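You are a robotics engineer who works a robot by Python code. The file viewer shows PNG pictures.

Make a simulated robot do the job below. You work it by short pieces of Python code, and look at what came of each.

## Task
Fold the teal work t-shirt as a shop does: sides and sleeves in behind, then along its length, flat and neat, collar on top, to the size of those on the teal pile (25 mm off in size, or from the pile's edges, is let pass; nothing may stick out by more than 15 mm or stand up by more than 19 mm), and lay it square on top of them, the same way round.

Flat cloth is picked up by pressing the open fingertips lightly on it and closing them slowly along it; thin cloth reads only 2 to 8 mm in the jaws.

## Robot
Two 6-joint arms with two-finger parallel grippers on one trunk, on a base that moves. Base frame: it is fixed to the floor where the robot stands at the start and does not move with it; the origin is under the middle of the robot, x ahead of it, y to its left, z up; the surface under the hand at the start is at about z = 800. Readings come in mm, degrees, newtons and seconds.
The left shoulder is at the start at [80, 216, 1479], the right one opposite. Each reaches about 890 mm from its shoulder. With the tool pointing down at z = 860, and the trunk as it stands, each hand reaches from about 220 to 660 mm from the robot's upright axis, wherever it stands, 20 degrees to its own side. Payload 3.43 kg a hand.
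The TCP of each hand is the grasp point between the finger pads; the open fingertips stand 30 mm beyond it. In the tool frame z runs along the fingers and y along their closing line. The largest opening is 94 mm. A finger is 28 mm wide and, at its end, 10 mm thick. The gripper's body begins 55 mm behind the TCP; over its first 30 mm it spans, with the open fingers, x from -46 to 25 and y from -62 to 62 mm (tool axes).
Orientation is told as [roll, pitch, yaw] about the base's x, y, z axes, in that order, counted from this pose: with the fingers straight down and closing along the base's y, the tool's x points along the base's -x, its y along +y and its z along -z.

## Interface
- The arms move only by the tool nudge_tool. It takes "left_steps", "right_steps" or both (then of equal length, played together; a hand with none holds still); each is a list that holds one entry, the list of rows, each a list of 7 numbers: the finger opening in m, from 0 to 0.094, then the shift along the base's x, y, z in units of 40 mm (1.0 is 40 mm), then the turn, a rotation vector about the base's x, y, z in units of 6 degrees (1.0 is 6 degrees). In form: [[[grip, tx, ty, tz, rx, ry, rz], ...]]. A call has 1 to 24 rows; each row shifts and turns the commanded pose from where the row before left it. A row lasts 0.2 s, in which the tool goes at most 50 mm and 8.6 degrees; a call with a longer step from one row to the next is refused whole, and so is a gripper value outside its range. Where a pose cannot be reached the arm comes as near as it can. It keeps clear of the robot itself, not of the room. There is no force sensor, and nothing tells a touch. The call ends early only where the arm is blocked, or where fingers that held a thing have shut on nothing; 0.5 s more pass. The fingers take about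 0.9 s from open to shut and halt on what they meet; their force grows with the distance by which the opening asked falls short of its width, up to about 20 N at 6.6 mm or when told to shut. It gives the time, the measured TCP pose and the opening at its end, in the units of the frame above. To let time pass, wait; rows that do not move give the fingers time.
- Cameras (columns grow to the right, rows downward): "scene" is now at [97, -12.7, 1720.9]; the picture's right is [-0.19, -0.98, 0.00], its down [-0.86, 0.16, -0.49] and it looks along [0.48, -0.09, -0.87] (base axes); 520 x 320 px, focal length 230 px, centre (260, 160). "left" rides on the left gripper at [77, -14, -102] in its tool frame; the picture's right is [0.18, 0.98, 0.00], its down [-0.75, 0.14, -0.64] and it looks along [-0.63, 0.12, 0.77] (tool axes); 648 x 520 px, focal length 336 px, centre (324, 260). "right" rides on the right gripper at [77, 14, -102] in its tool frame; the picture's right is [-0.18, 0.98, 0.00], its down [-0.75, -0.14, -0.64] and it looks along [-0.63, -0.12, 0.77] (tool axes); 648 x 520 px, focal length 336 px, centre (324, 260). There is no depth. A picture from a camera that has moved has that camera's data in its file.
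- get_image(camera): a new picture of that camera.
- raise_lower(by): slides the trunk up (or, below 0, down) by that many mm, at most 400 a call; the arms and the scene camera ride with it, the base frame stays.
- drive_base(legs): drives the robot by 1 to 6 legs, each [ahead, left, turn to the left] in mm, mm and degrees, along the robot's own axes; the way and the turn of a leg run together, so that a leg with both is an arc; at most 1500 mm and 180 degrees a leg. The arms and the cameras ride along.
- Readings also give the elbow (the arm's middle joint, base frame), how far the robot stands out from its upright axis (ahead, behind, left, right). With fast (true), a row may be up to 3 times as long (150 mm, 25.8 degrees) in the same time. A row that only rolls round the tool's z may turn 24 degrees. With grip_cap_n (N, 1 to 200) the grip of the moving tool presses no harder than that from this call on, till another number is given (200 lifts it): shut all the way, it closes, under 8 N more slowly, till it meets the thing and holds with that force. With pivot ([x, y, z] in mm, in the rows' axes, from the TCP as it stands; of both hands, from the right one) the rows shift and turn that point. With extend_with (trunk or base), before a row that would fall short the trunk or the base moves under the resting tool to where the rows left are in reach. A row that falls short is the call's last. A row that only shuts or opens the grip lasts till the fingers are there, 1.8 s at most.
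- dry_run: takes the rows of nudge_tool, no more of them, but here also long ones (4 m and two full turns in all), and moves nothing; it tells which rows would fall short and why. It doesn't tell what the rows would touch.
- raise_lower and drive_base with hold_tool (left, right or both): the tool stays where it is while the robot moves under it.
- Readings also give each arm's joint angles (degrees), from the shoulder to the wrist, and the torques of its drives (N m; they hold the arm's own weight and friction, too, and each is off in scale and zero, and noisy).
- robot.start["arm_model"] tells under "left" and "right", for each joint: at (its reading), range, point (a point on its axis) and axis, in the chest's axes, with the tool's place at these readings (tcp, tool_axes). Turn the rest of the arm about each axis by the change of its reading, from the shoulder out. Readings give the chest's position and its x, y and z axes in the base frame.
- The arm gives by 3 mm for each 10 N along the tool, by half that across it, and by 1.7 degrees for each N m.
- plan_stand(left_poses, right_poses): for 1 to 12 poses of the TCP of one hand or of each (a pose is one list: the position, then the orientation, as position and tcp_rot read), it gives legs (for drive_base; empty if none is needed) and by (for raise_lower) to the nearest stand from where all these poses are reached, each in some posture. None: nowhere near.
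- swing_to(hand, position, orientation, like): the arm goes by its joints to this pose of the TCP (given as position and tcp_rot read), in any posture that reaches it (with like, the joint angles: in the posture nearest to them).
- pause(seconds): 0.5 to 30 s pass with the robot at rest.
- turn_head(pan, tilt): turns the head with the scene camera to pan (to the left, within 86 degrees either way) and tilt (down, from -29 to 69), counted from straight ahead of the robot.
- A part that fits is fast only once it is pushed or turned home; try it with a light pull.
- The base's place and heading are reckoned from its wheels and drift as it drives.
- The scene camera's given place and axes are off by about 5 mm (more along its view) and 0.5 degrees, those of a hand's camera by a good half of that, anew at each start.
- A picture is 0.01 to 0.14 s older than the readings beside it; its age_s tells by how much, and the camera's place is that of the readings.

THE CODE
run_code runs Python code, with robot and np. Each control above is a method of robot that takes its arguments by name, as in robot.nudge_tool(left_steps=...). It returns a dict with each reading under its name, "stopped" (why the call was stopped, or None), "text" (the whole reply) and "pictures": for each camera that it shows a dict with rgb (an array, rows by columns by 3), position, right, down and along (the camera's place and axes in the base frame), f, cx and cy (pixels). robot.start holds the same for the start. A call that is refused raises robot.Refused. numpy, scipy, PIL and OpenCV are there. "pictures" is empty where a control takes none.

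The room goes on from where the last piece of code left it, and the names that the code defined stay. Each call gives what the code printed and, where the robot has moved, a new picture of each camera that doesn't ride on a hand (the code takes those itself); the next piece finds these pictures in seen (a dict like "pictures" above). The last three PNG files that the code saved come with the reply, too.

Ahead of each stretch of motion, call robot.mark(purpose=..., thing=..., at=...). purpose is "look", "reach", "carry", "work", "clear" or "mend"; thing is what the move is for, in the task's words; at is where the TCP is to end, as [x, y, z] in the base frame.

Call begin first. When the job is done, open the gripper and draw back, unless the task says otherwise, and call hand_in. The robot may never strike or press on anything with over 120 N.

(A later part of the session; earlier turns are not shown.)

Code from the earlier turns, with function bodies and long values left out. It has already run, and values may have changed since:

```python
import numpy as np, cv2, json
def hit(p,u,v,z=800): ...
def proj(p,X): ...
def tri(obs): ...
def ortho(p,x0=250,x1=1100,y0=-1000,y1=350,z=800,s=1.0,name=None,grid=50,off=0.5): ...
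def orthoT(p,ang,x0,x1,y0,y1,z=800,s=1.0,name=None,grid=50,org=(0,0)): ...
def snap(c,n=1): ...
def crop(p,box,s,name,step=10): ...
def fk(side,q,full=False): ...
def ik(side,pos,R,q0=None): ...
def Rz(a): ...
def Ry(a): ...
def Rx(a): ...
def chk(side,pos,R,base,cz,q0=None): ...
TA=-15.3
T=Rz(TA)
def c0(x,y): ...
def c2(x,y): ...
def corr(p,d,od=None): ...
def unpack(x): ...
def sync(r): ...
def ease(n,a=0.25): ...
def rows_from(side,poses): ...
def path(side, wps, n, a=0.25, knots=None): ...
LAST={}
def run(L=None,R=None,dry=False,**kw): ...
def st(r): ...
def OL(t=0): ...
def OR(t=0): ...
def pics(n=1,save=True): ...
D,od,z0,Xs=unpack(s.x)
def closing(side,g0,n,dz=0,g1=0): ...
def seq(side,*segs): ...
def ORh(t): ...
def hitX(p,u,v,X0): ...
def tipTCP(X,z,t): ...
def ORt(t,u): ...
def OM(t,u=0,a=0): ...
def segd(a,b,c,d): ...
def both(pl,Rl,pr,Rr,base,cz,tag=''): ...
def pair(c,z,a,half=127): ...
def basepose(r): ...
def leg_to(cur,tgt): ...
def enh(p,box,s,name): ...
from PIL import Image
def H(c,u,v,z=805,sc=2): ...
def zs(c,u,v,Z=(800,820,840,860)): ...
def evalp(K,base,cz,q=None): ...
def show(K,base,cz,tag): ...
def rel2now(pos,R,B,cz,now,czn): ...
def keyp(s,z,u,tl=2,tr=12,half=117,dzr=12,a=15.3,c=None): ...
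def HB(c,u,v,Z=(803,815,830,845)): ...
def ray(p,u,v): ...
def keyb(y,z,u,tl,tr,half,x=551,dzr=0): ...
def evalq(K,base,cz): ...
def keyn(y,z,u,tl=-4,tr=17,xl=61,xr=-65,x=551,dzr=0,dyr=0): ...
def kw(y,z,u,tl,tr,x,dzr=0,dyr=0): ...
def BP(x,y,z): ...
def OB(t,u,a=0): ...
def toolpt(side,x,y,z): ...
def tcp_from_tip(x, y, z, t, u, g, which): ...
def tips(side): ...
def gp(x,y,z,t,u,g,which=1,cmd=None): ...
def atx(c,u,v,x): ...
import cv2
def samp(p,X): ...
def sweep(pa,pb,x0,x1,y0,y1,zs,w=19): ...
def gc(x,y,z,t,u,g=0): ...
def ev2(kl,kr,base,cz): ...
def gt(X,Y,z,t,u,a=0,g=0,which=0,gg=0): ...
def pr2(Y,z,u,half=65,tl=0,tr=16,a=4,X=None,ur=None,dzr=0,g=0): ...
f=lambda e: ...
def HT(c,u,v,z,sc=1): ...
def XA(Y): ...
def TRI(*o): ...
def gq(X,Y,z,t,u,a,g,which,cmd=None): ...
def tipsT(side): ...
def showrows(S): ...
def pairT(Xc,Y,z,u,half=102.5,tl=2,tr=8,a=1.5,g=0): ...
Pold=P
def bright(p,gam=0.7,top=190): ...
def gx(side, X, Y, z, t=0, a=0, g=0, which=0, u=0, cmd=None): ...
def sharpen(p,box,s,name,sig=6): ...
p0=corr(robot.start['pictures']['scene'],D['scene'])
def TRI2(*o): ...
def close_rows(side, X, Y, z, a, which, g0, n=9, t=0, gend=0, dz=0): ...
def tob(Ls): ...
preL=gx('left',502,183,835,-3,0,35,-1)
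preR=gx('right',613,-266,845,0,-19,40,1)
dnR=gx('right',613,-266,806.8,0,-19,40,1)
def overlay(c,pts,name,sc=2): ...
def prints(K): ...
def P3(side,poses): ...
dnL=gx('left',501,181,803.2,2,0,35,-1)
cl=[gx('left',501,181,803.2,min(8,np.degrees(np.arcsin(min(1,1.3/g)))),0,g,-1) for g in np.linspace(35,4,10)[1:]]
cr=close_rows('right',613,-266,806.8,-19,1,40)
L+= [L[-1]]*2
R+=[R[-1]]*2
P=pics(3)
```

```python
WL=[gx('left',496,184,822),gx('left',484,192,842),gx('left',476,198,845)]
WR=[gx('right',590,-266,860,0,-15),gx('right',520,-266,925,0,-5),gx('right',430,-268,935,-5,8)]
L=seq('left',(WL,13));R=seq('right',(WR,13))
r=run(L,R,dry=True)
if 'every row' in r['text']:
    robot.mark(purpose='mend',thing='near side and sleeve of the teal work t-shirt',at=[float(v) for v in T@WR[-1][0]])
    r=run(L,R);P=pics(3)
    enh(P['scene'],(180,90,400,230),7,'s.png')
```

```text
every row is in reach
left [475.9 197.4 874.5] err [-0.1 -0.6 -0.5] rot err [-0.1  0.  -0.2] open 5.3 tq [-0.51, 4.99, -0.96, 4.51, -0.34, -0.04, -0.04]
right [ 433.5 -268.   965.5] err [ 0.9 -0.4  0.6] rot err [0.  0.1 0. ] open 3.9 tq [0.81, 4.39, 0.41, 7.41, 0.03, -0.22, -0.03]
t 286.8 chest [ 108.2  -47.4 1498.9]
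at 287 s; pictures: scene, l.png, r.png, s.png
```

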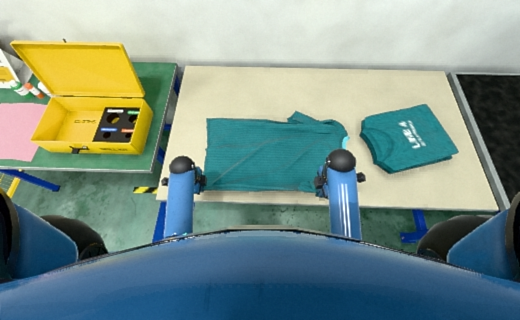

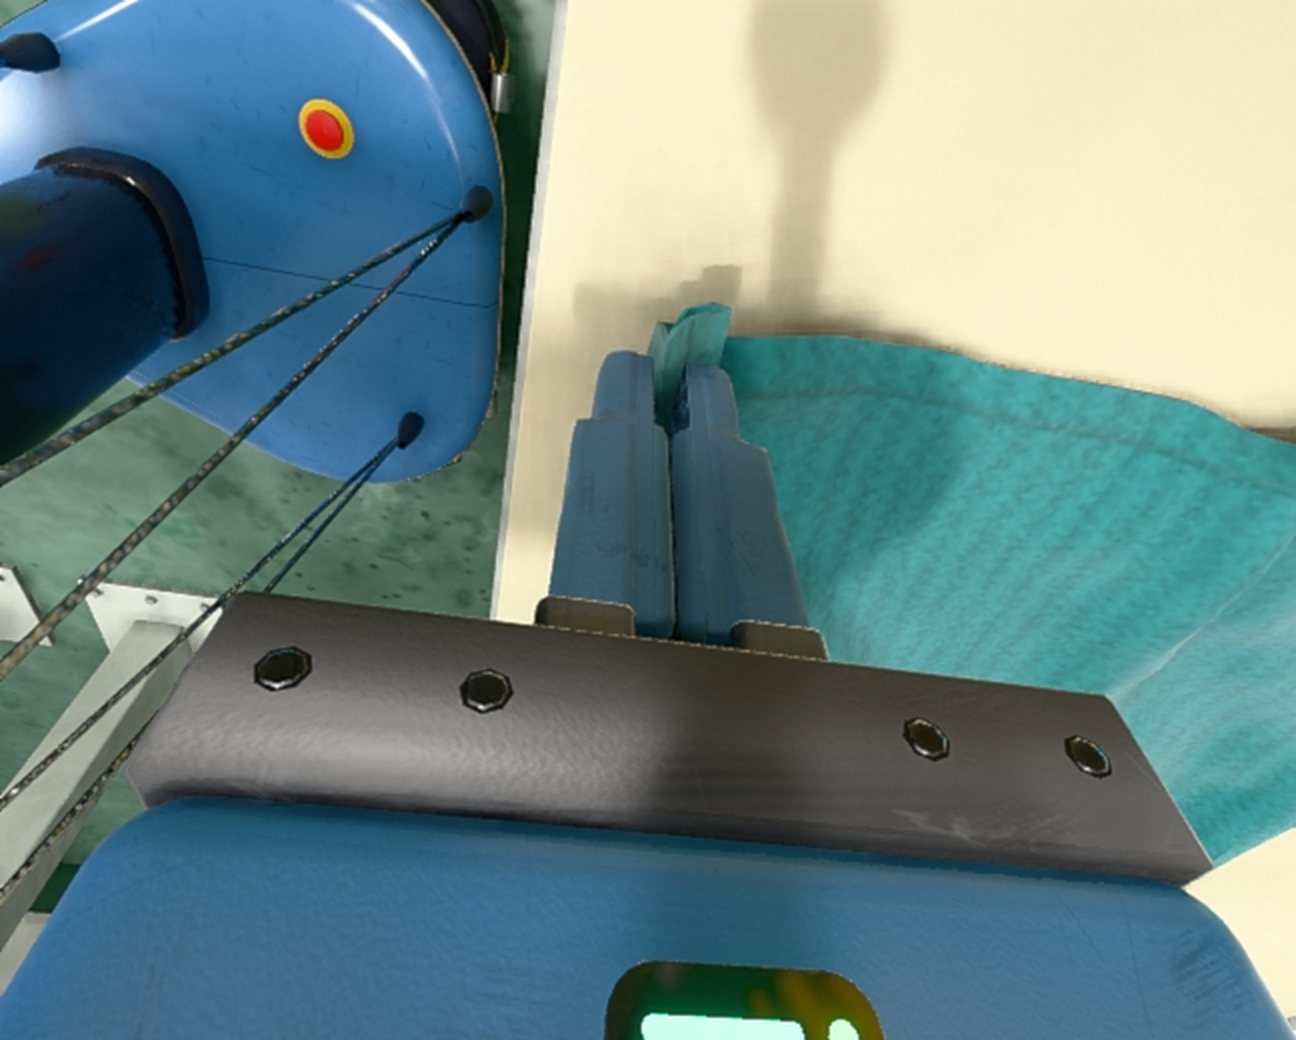

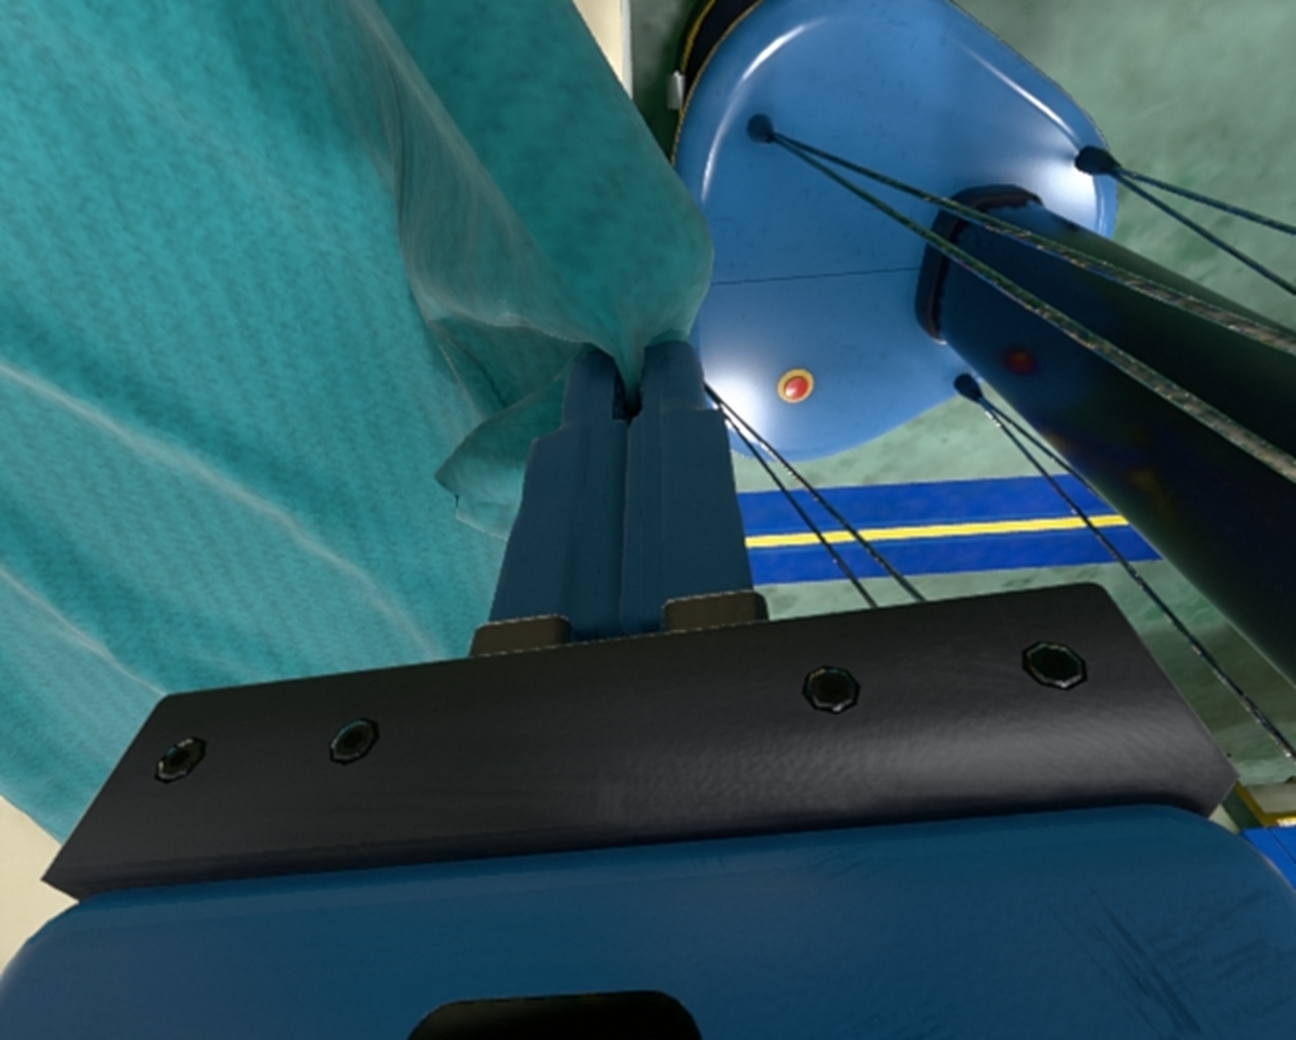

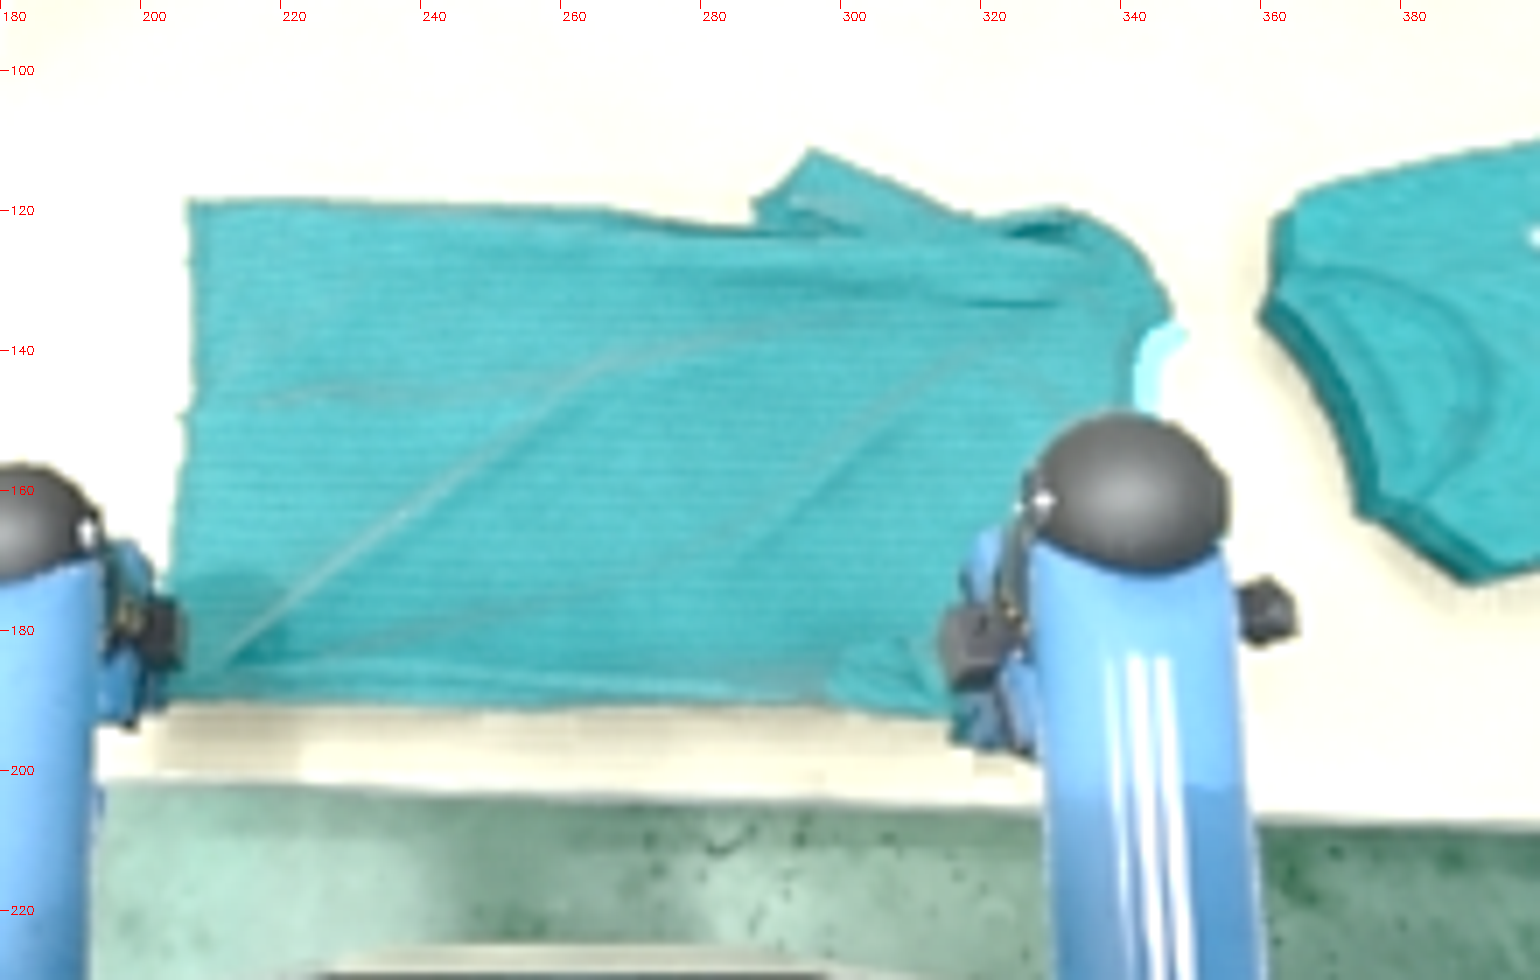

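```python
WL=[gx('left',470,202,838)]
WR=[gx('right',380,-272,912,-10,18),gx('right',345,-276,872,-14,25)]
L=seq('left',(WL,7));R=seq('right',(WR,7))
r=run(L,R,dry=True)
if 'every row' in r['text']:
    r=run(L,R);P=pics(3)
    orthoT(bright(P['scene']),TA,300,1000,-700,400,z=805,s=1.4,name='o.png',grid=50)
```

```text
every row is in reach
left [469.9 201.3 868.2] err [-0.1 -0.7  0.2] rot err [-0.1  0.  -0.2] open 5.3 tq [-0.7, 4.36, -1.39, 4.37, -0.49, -0.05, 0.08]
right [ 351.7 -273.8  901.8] err [ 0.1 -0.9  0.7] rot err [ 0.  -0.  -0.2] open 3.9 tq [0.56, 0.67, 0.39, 7.59, -0.14, -0.47, 0.05]
t 289.0 chest [ 108.2  -47.4 1498.9]
at 290 s; pictures: scene, l.png, r.png, o.png
```

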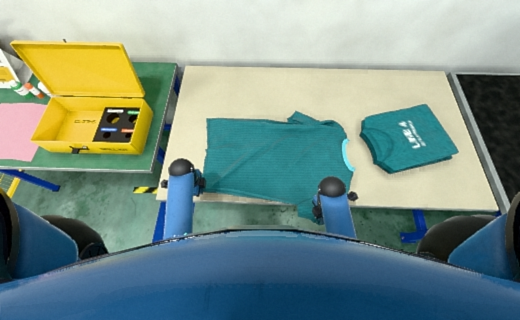

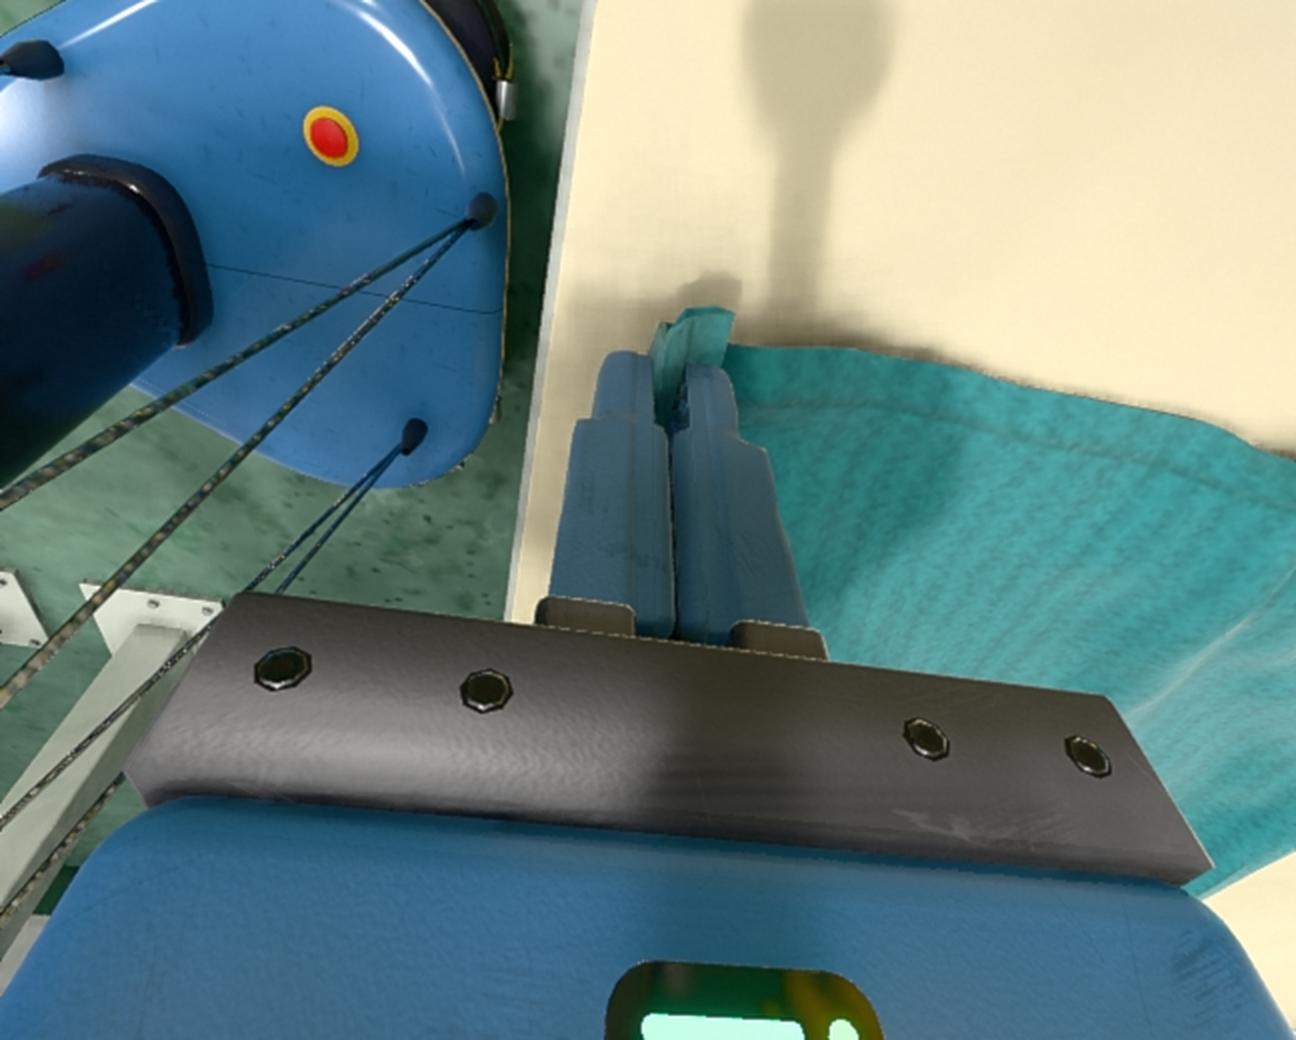

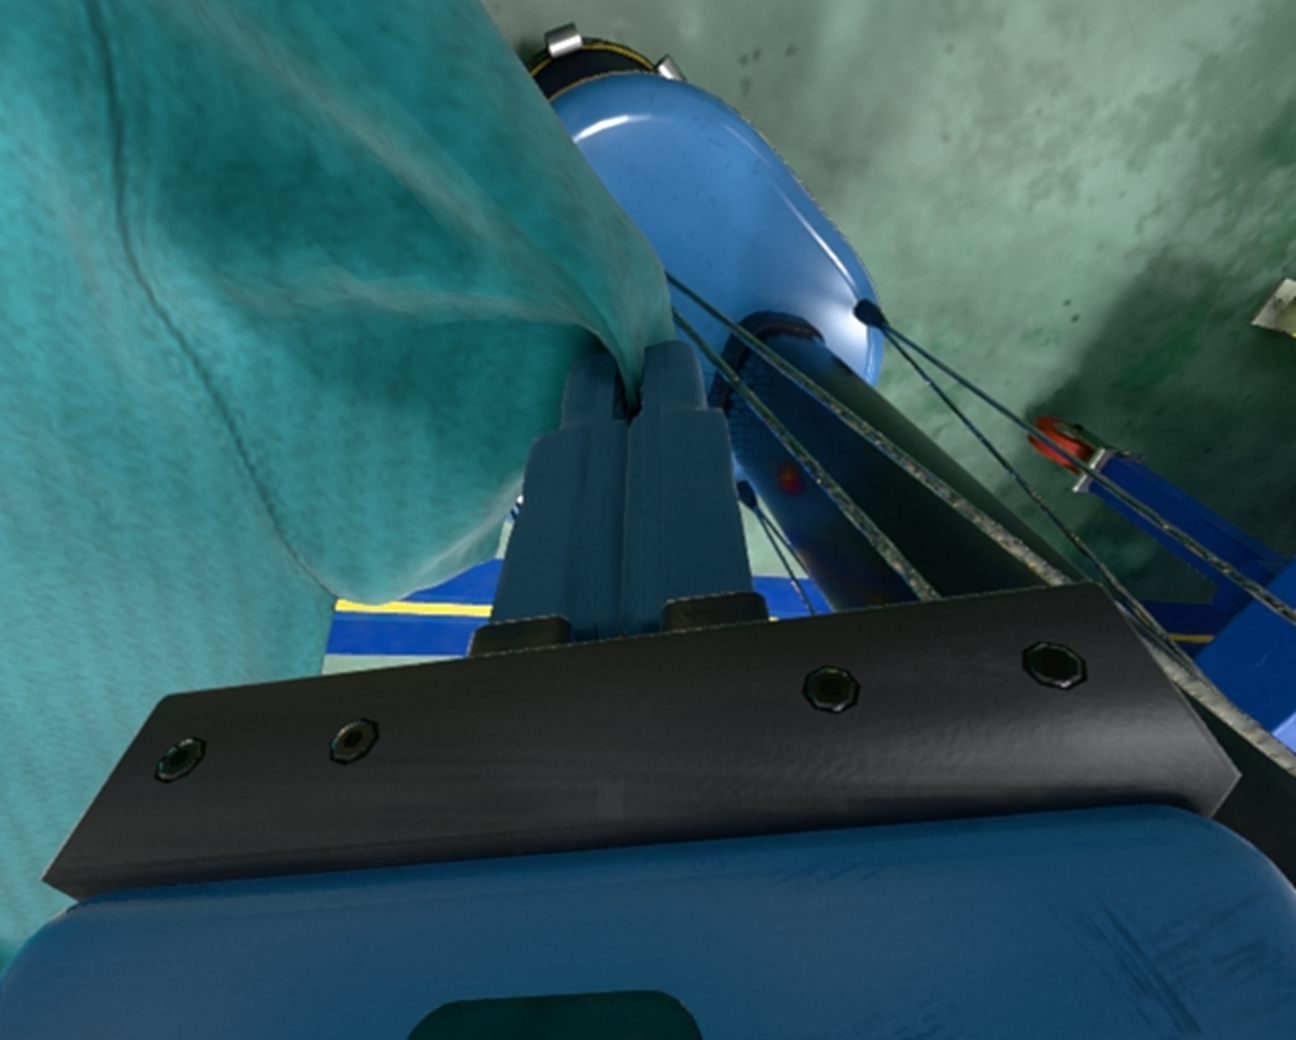

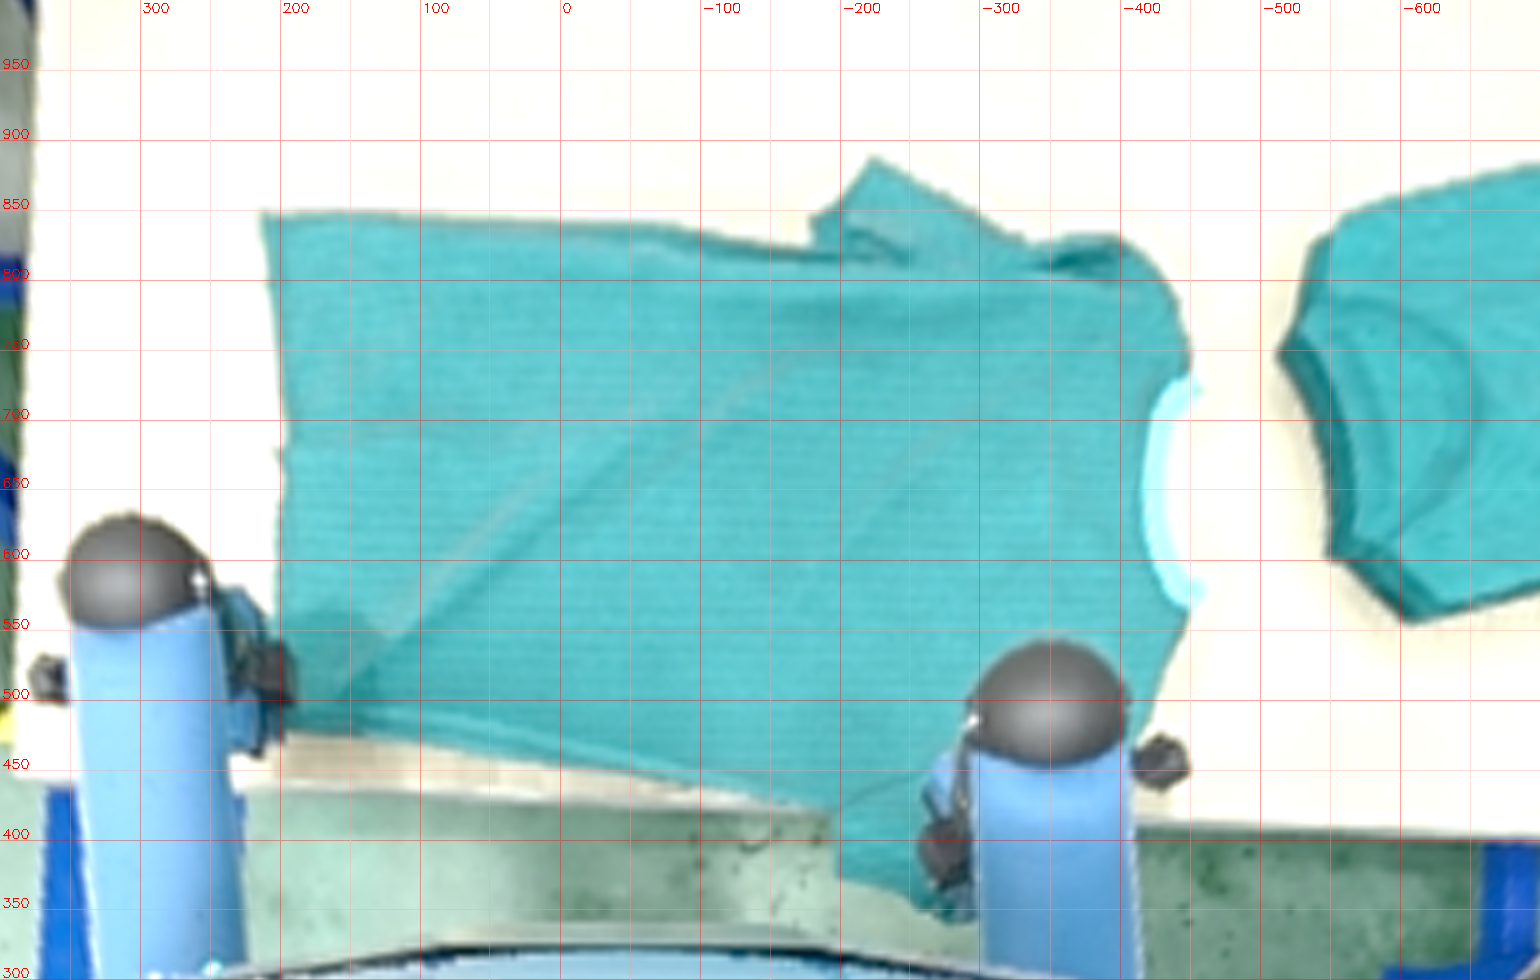

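```python
WL=[gx('left',440,199,832)]
L=seq('left',(WL,4))
r=run(L,None);P=pics(3)
orthoT(bright(P['scene']),TA,300,1000,-700,400,z=805,s=1.4,name='o.png',grid=50)
```

```text
left [439.8 198.1 861.5] err [-0.2 -0.9 -0.5] rot err [-0.1  0.  -0.2] open 5.3 tq [-0.73, 4.07, -1.22, 4.28, -0.32, -0.14, -0.02]
right [ 351.8 -273.8  902.2] err [ 0.2 -0.8  1.1] rot err [ 0.  -0.  -0.2] open 3.9 tq [0.5, 0.58, 0.32, 7.31, -0.14, -0.36, 0.01]
t 291.0 chest [ 108.1  -47.5 1498.9]
at 292 s; pictures: scene, l.png, r.png, o.png
```

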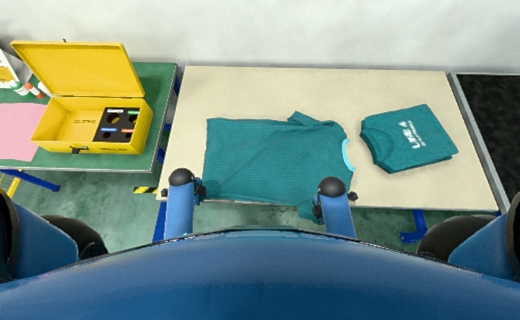

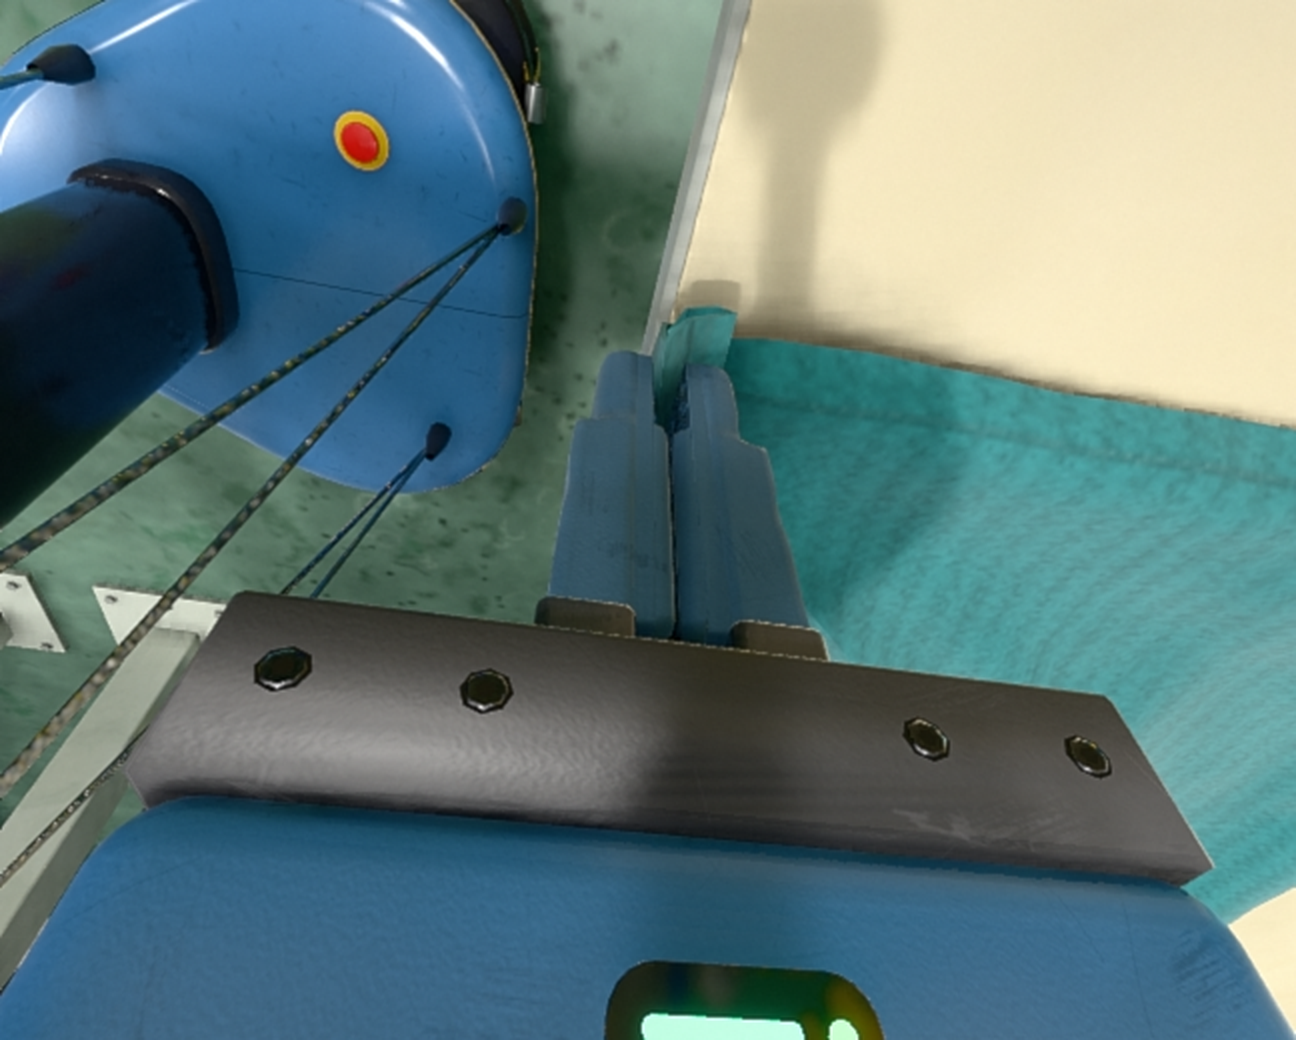

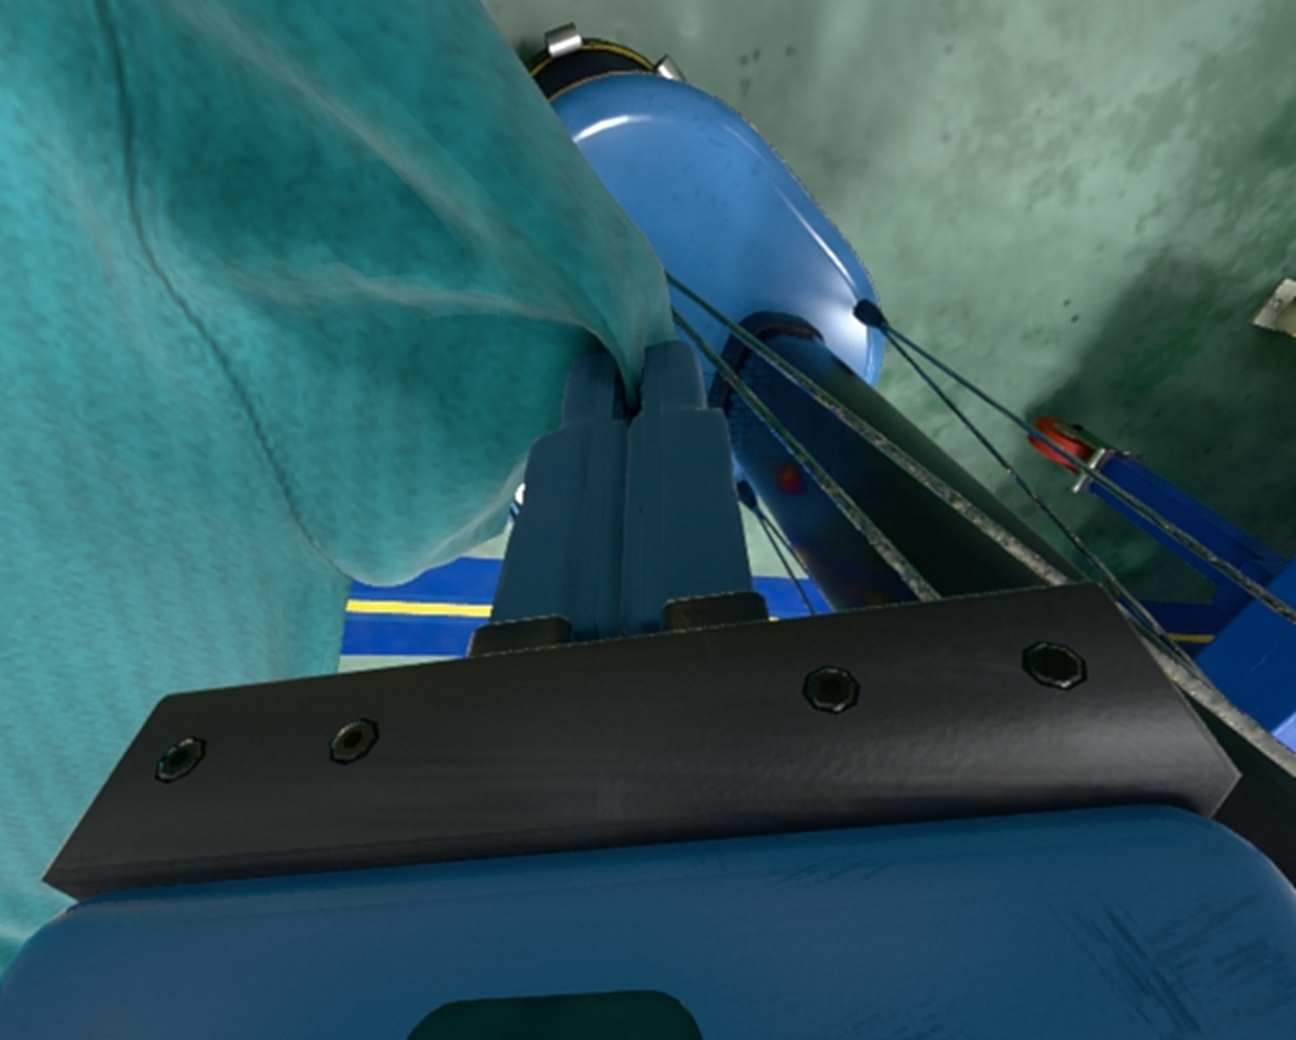

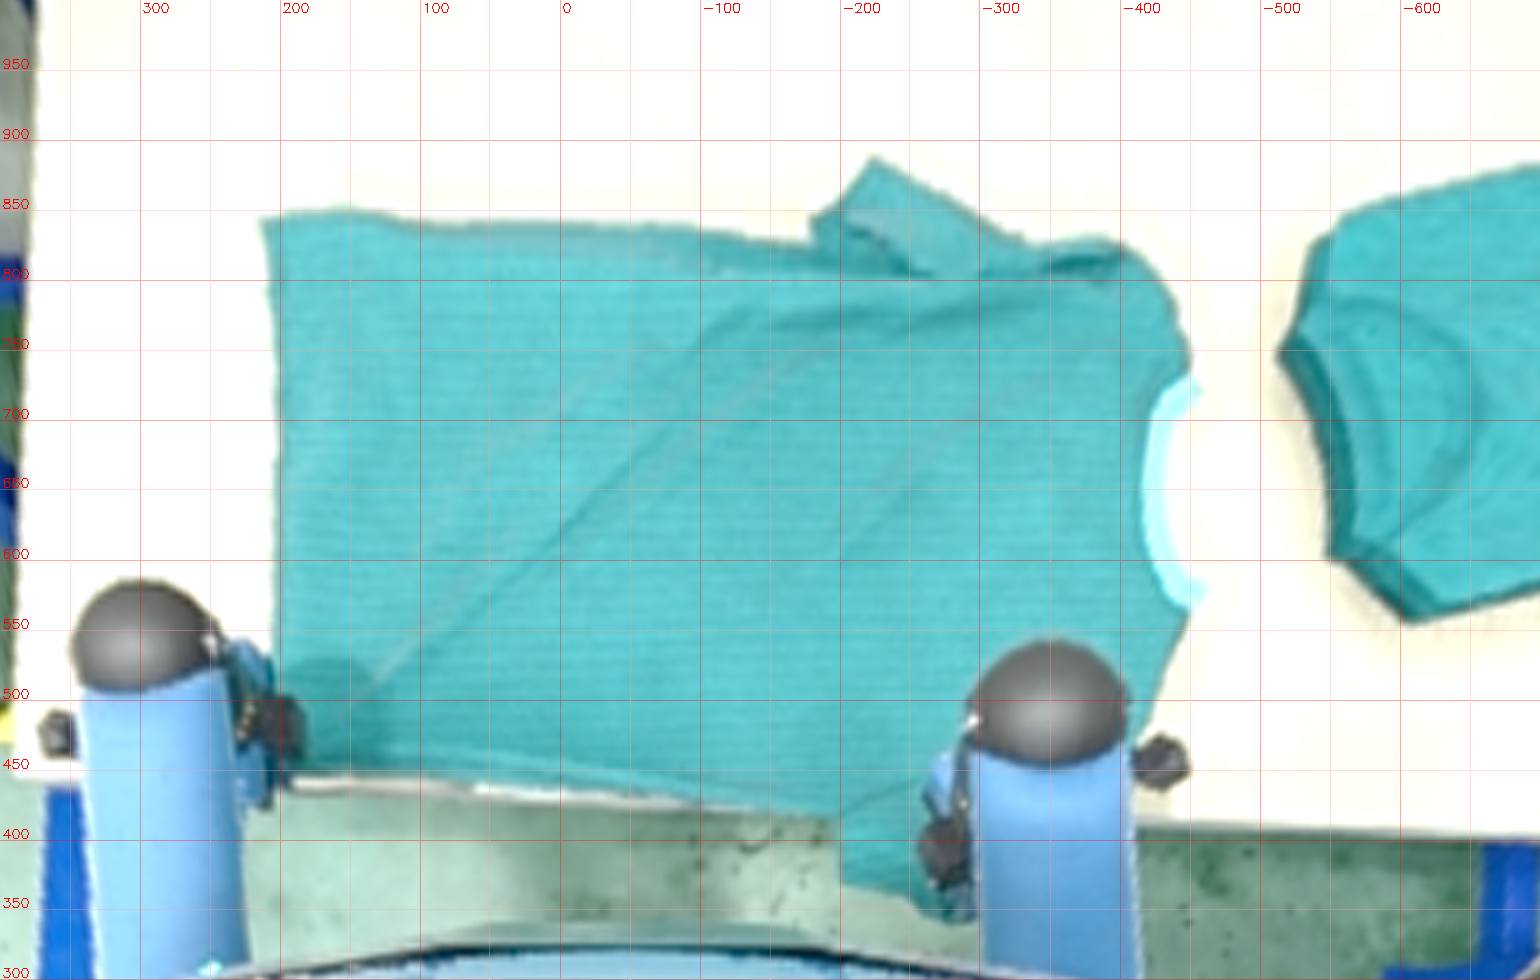

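```python
ang=[45,70,95,120,145,165,174]
RR=[176,172,170,171,174,179,181];RL=[66,58,54,54,57,60,61]
tR=[-12,-8,-3,2,4,3,2];aR=[15,2,-12,-26,-40,-49,-52]
WR=[gx('right',514-r_*np.cos(np.radians(q)),-273,806+r_*np.sin(np.radians(q)),t_,a_) for q,r_,t_,a_ in zip(ang,RR,tR,aR)]
WL=[gx('left',507-r_*np.cos(np.radians(q)),199,807+r_*np.sin(np.radians(q)),0,0) for q,r_ in zip(ang,RL)]
kn=(np.array(ang)-21)/(174-21)
L=path('left',WL,22,0.25,kn);R=path('right',WR,22,0.25,kn)
r=run(L,R,dry=True)
if 'every row' in r['text']:
    robot.mark(purpose='work',thing='fold the near side and sleeve of the teal work t-shirt in',at=[float(v) for v in T@WR[-1][0]])
    r=run(L,R);P=pics(3)
    orthoT(bright(P['scene']),TA,300,1000,-700,400,z=805,s=1.4,name='o.png',grid=50)
```

```text
right hand would fall short: row 8 (row 8: joint 5 at its end (1 is at the shoulder); short by 28.0 mm and 5.0 degrees; another posture of the arm reaches the last pose; with extend_with the robot looks for a place from which the rows are in reach)
at 292 s; pictures: scene
```

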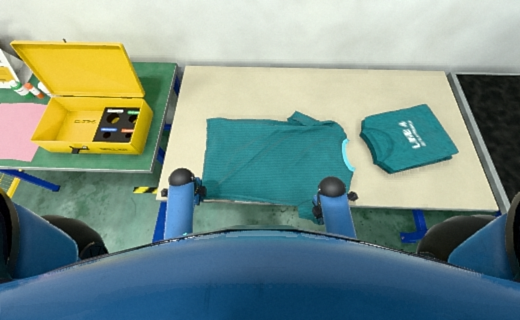

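```python
tR=[-2,6,10,10,7,3,2]
WR=[gx('right',514-r_*np.cos(np.radians(q)),-273,806+r_*np.sin(np.radians(q)),t_,a_) for q,r_,t_,a_ in zip(ang,RR,tR,aR)]
L=path('left',WL,22,0.25,kn);R=path('right',WR,22,0.25,kn)
r=run(L,R,dry=True)
if 'every row' in r['text']:
    robot.mark(purpose='work',thing='fold the near side and sleeve of the teal work t-shirt in',at=[float(v) for v in T@WR[-1][0]])
    r=run(L,R);P=pics(3)
    orthoT(bright(P['scene']),TA,300,1000,-700,400,z=805,s=1.4,name='o.png',grid=50)
```

```text
every row is in reach
left [567.6 197.6 843.5] err [-0.1 -1.4  0.1] rot err [ 0.   0.  -0.2] open 5.3 tq [-0.92, 8.03, -1.24, 4.49, -0.1, -0.13, 0.01]
right [ 694.  -273.2  855.9] err [ 0.6 -1.   1. ] rot err [ 0.1 -0.2 -0.2] open 3.9 tq [0.93, 17.33, 0.44, 6.84, 0.09, 0.06, 0.03]
t 296.2 chest [ 108.4  -47.2 1498.9]
at 296 s; pictures: scene, l.png, r.png, o.png
```

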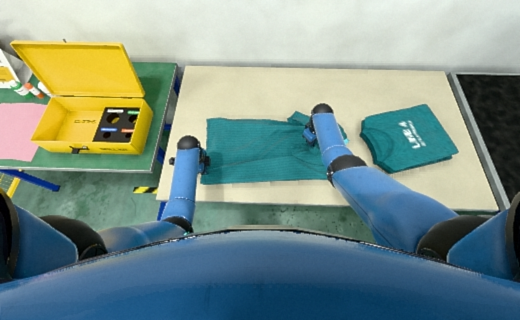

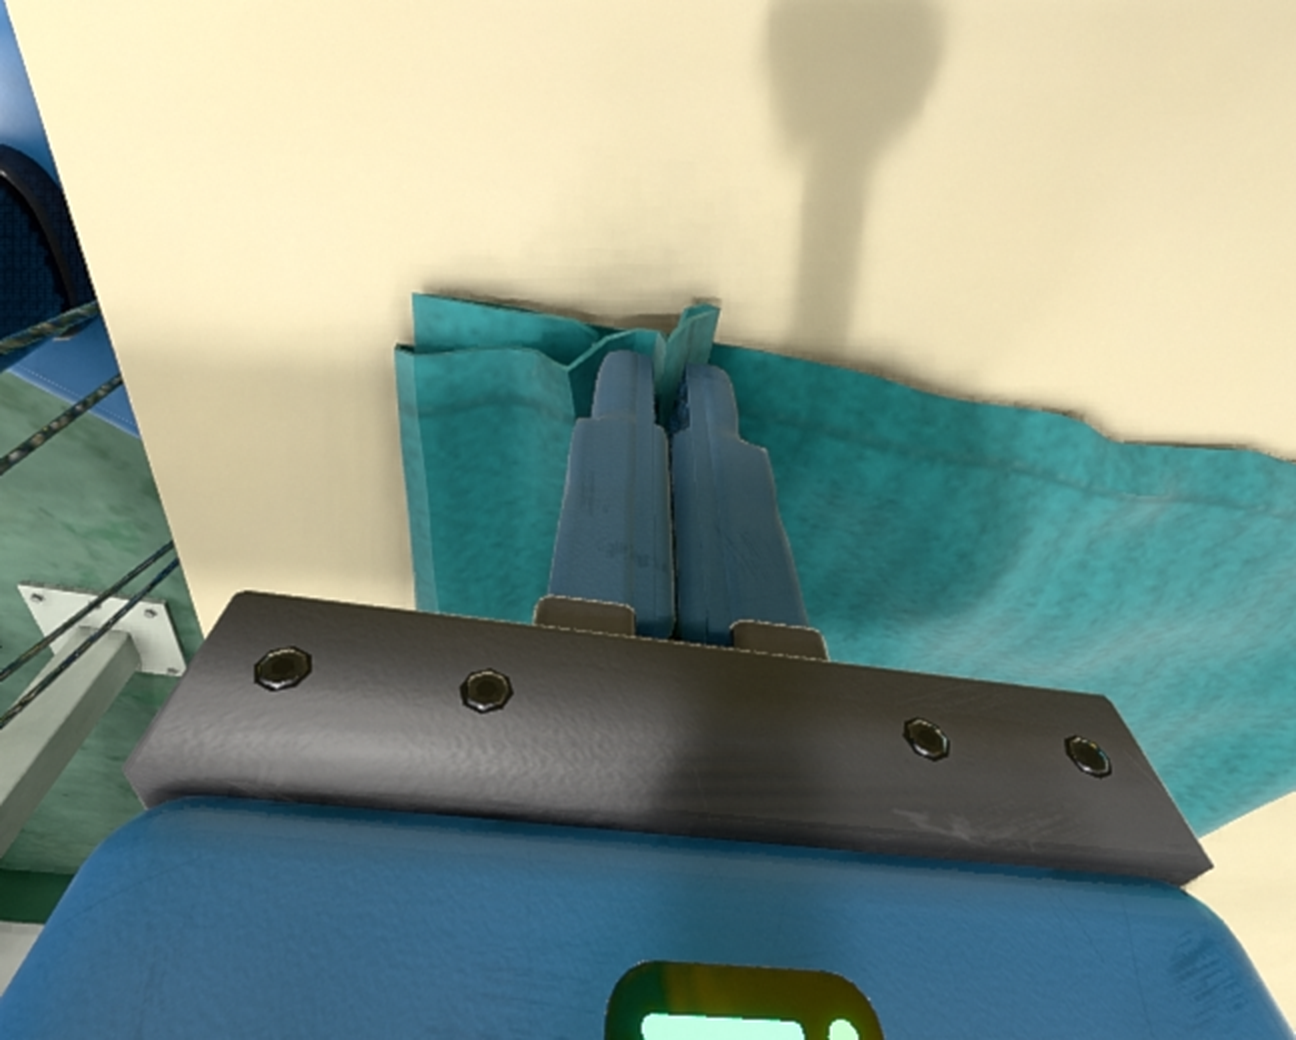

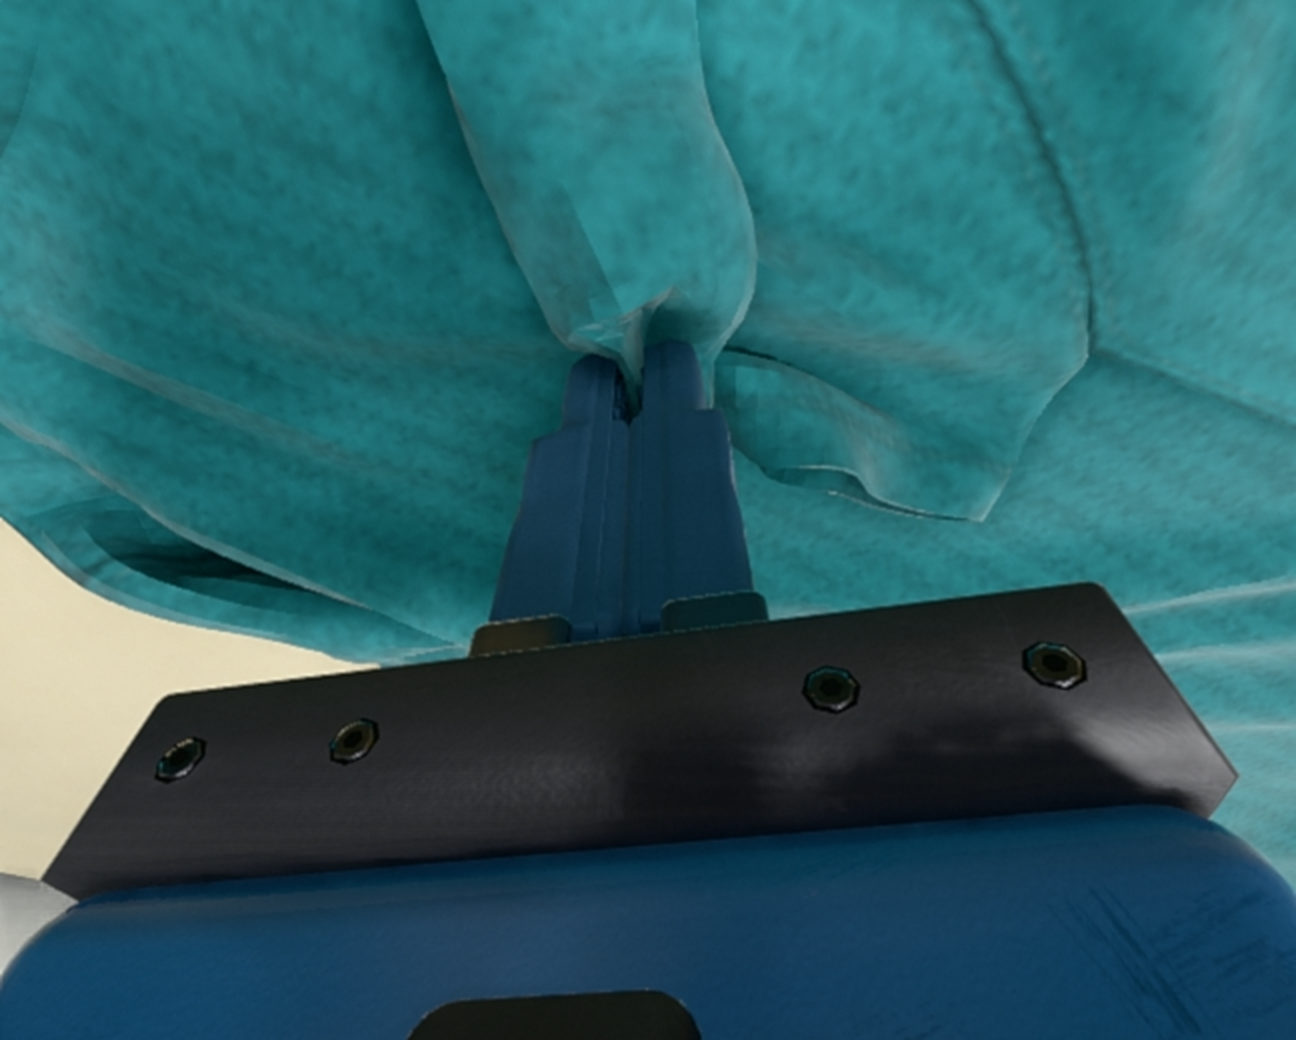

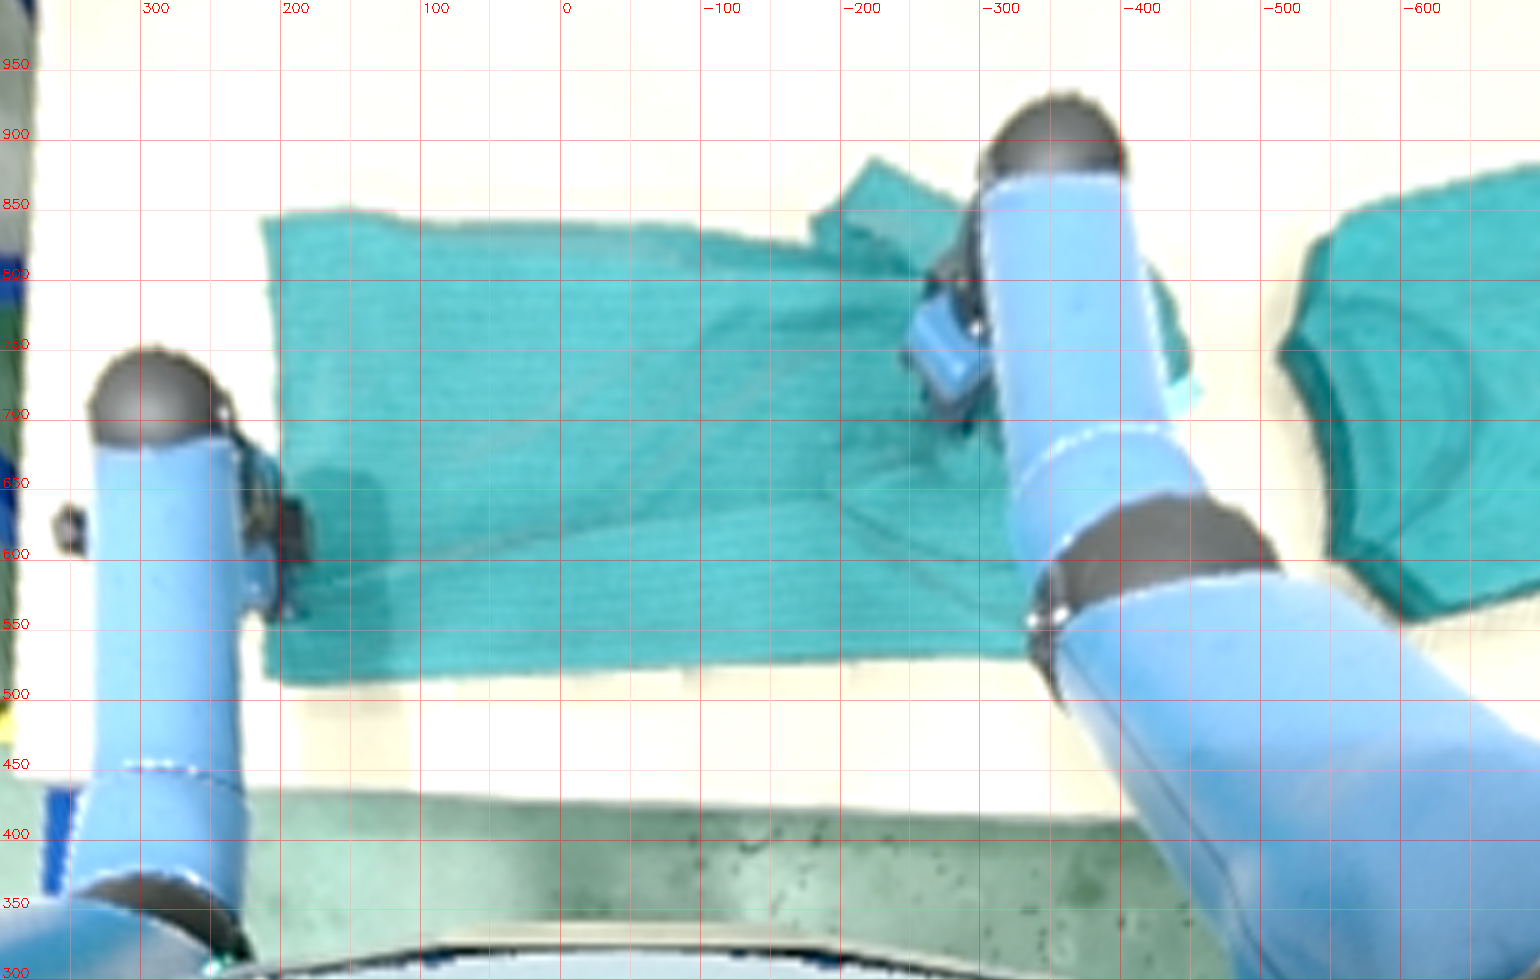

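```python
print(HT('right',1090,350,809,2),HT('right',982,518,809,2),HT('right',440,70,818,2),HT('right',700,50,818,2),HT('right',755,240,818,2))
print(HT('left',413,293,804,2),HT('left',396,346,812,2),HT('left',1110,440,804,2))
WR=[gx('right',610,-273,905,6,-36),gx('right',535,-273,962,8,-22),gx('right',497,-273,968,6,-18)]
WL=[gx('left',545,199,836),gx('left',520,199,853),gx('left',505,199,858)]
WR2=[gx('right',525,-274,968,6,-30),gx('right',575,-276,922,-2,-42),gx('right',630,-279,868,-18,-50),gx('right',682,-281,820,-35,-52)]
WL2=[gx('left',515,199,858),gx('left',533,199,843),gx('left',552,199,827),gx('left',570,199,810)]
L=seq('left',(WL,10,0.3,[.45,.85,1]),(WL2,14,0.25,[.12,.42,.72,1]));R=seq('right',(WR,10,0.3,[.45,.85,1]),(WR2,14,0.25,[.12,.42,.72,1]))
r=run(L,R,dry=True)
b=basepose(LAST['r'])
for a_,b_ in zip(WL+WL2,WR+WR2): print(f(ev2(a_,b_,b,1499)))
```

```text
[ 644. -187.  809.] [ 693. -171.  809.] [ 658. -334.  818.] [ 635. -296.  818.] [ 657. -271.  818.]
[513. 210. 804.] [512. 201. 812.] [682. 203. 804.]
right hand would fall short: row 21, 22, 23, 24 (row 21: the arm is stretched; short by 16.0 mm and 3.0 degrees; the last pose is in reach with the trunk moved by -150.0 mm; with extend_with the robot looks for a place from which the rows are in reach)
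0/0/gap 431 j6 -84 -90 elb 82 87
0/0/gap 431 j6 -88 -100 elb 90 112
0/0/gap 431 j6 -89 -102 elb 94 118
0/0/gap 431 j6 -89 -103 elb 92 113
0/0/gap 431 j6 -86 -100 elb 86 92
0/0/gap 431 j6 -82 -92 elb 79 52
0/59/gap 431 j6 -78 -73 elb 71 12
at 296 s; pictures: scene
```

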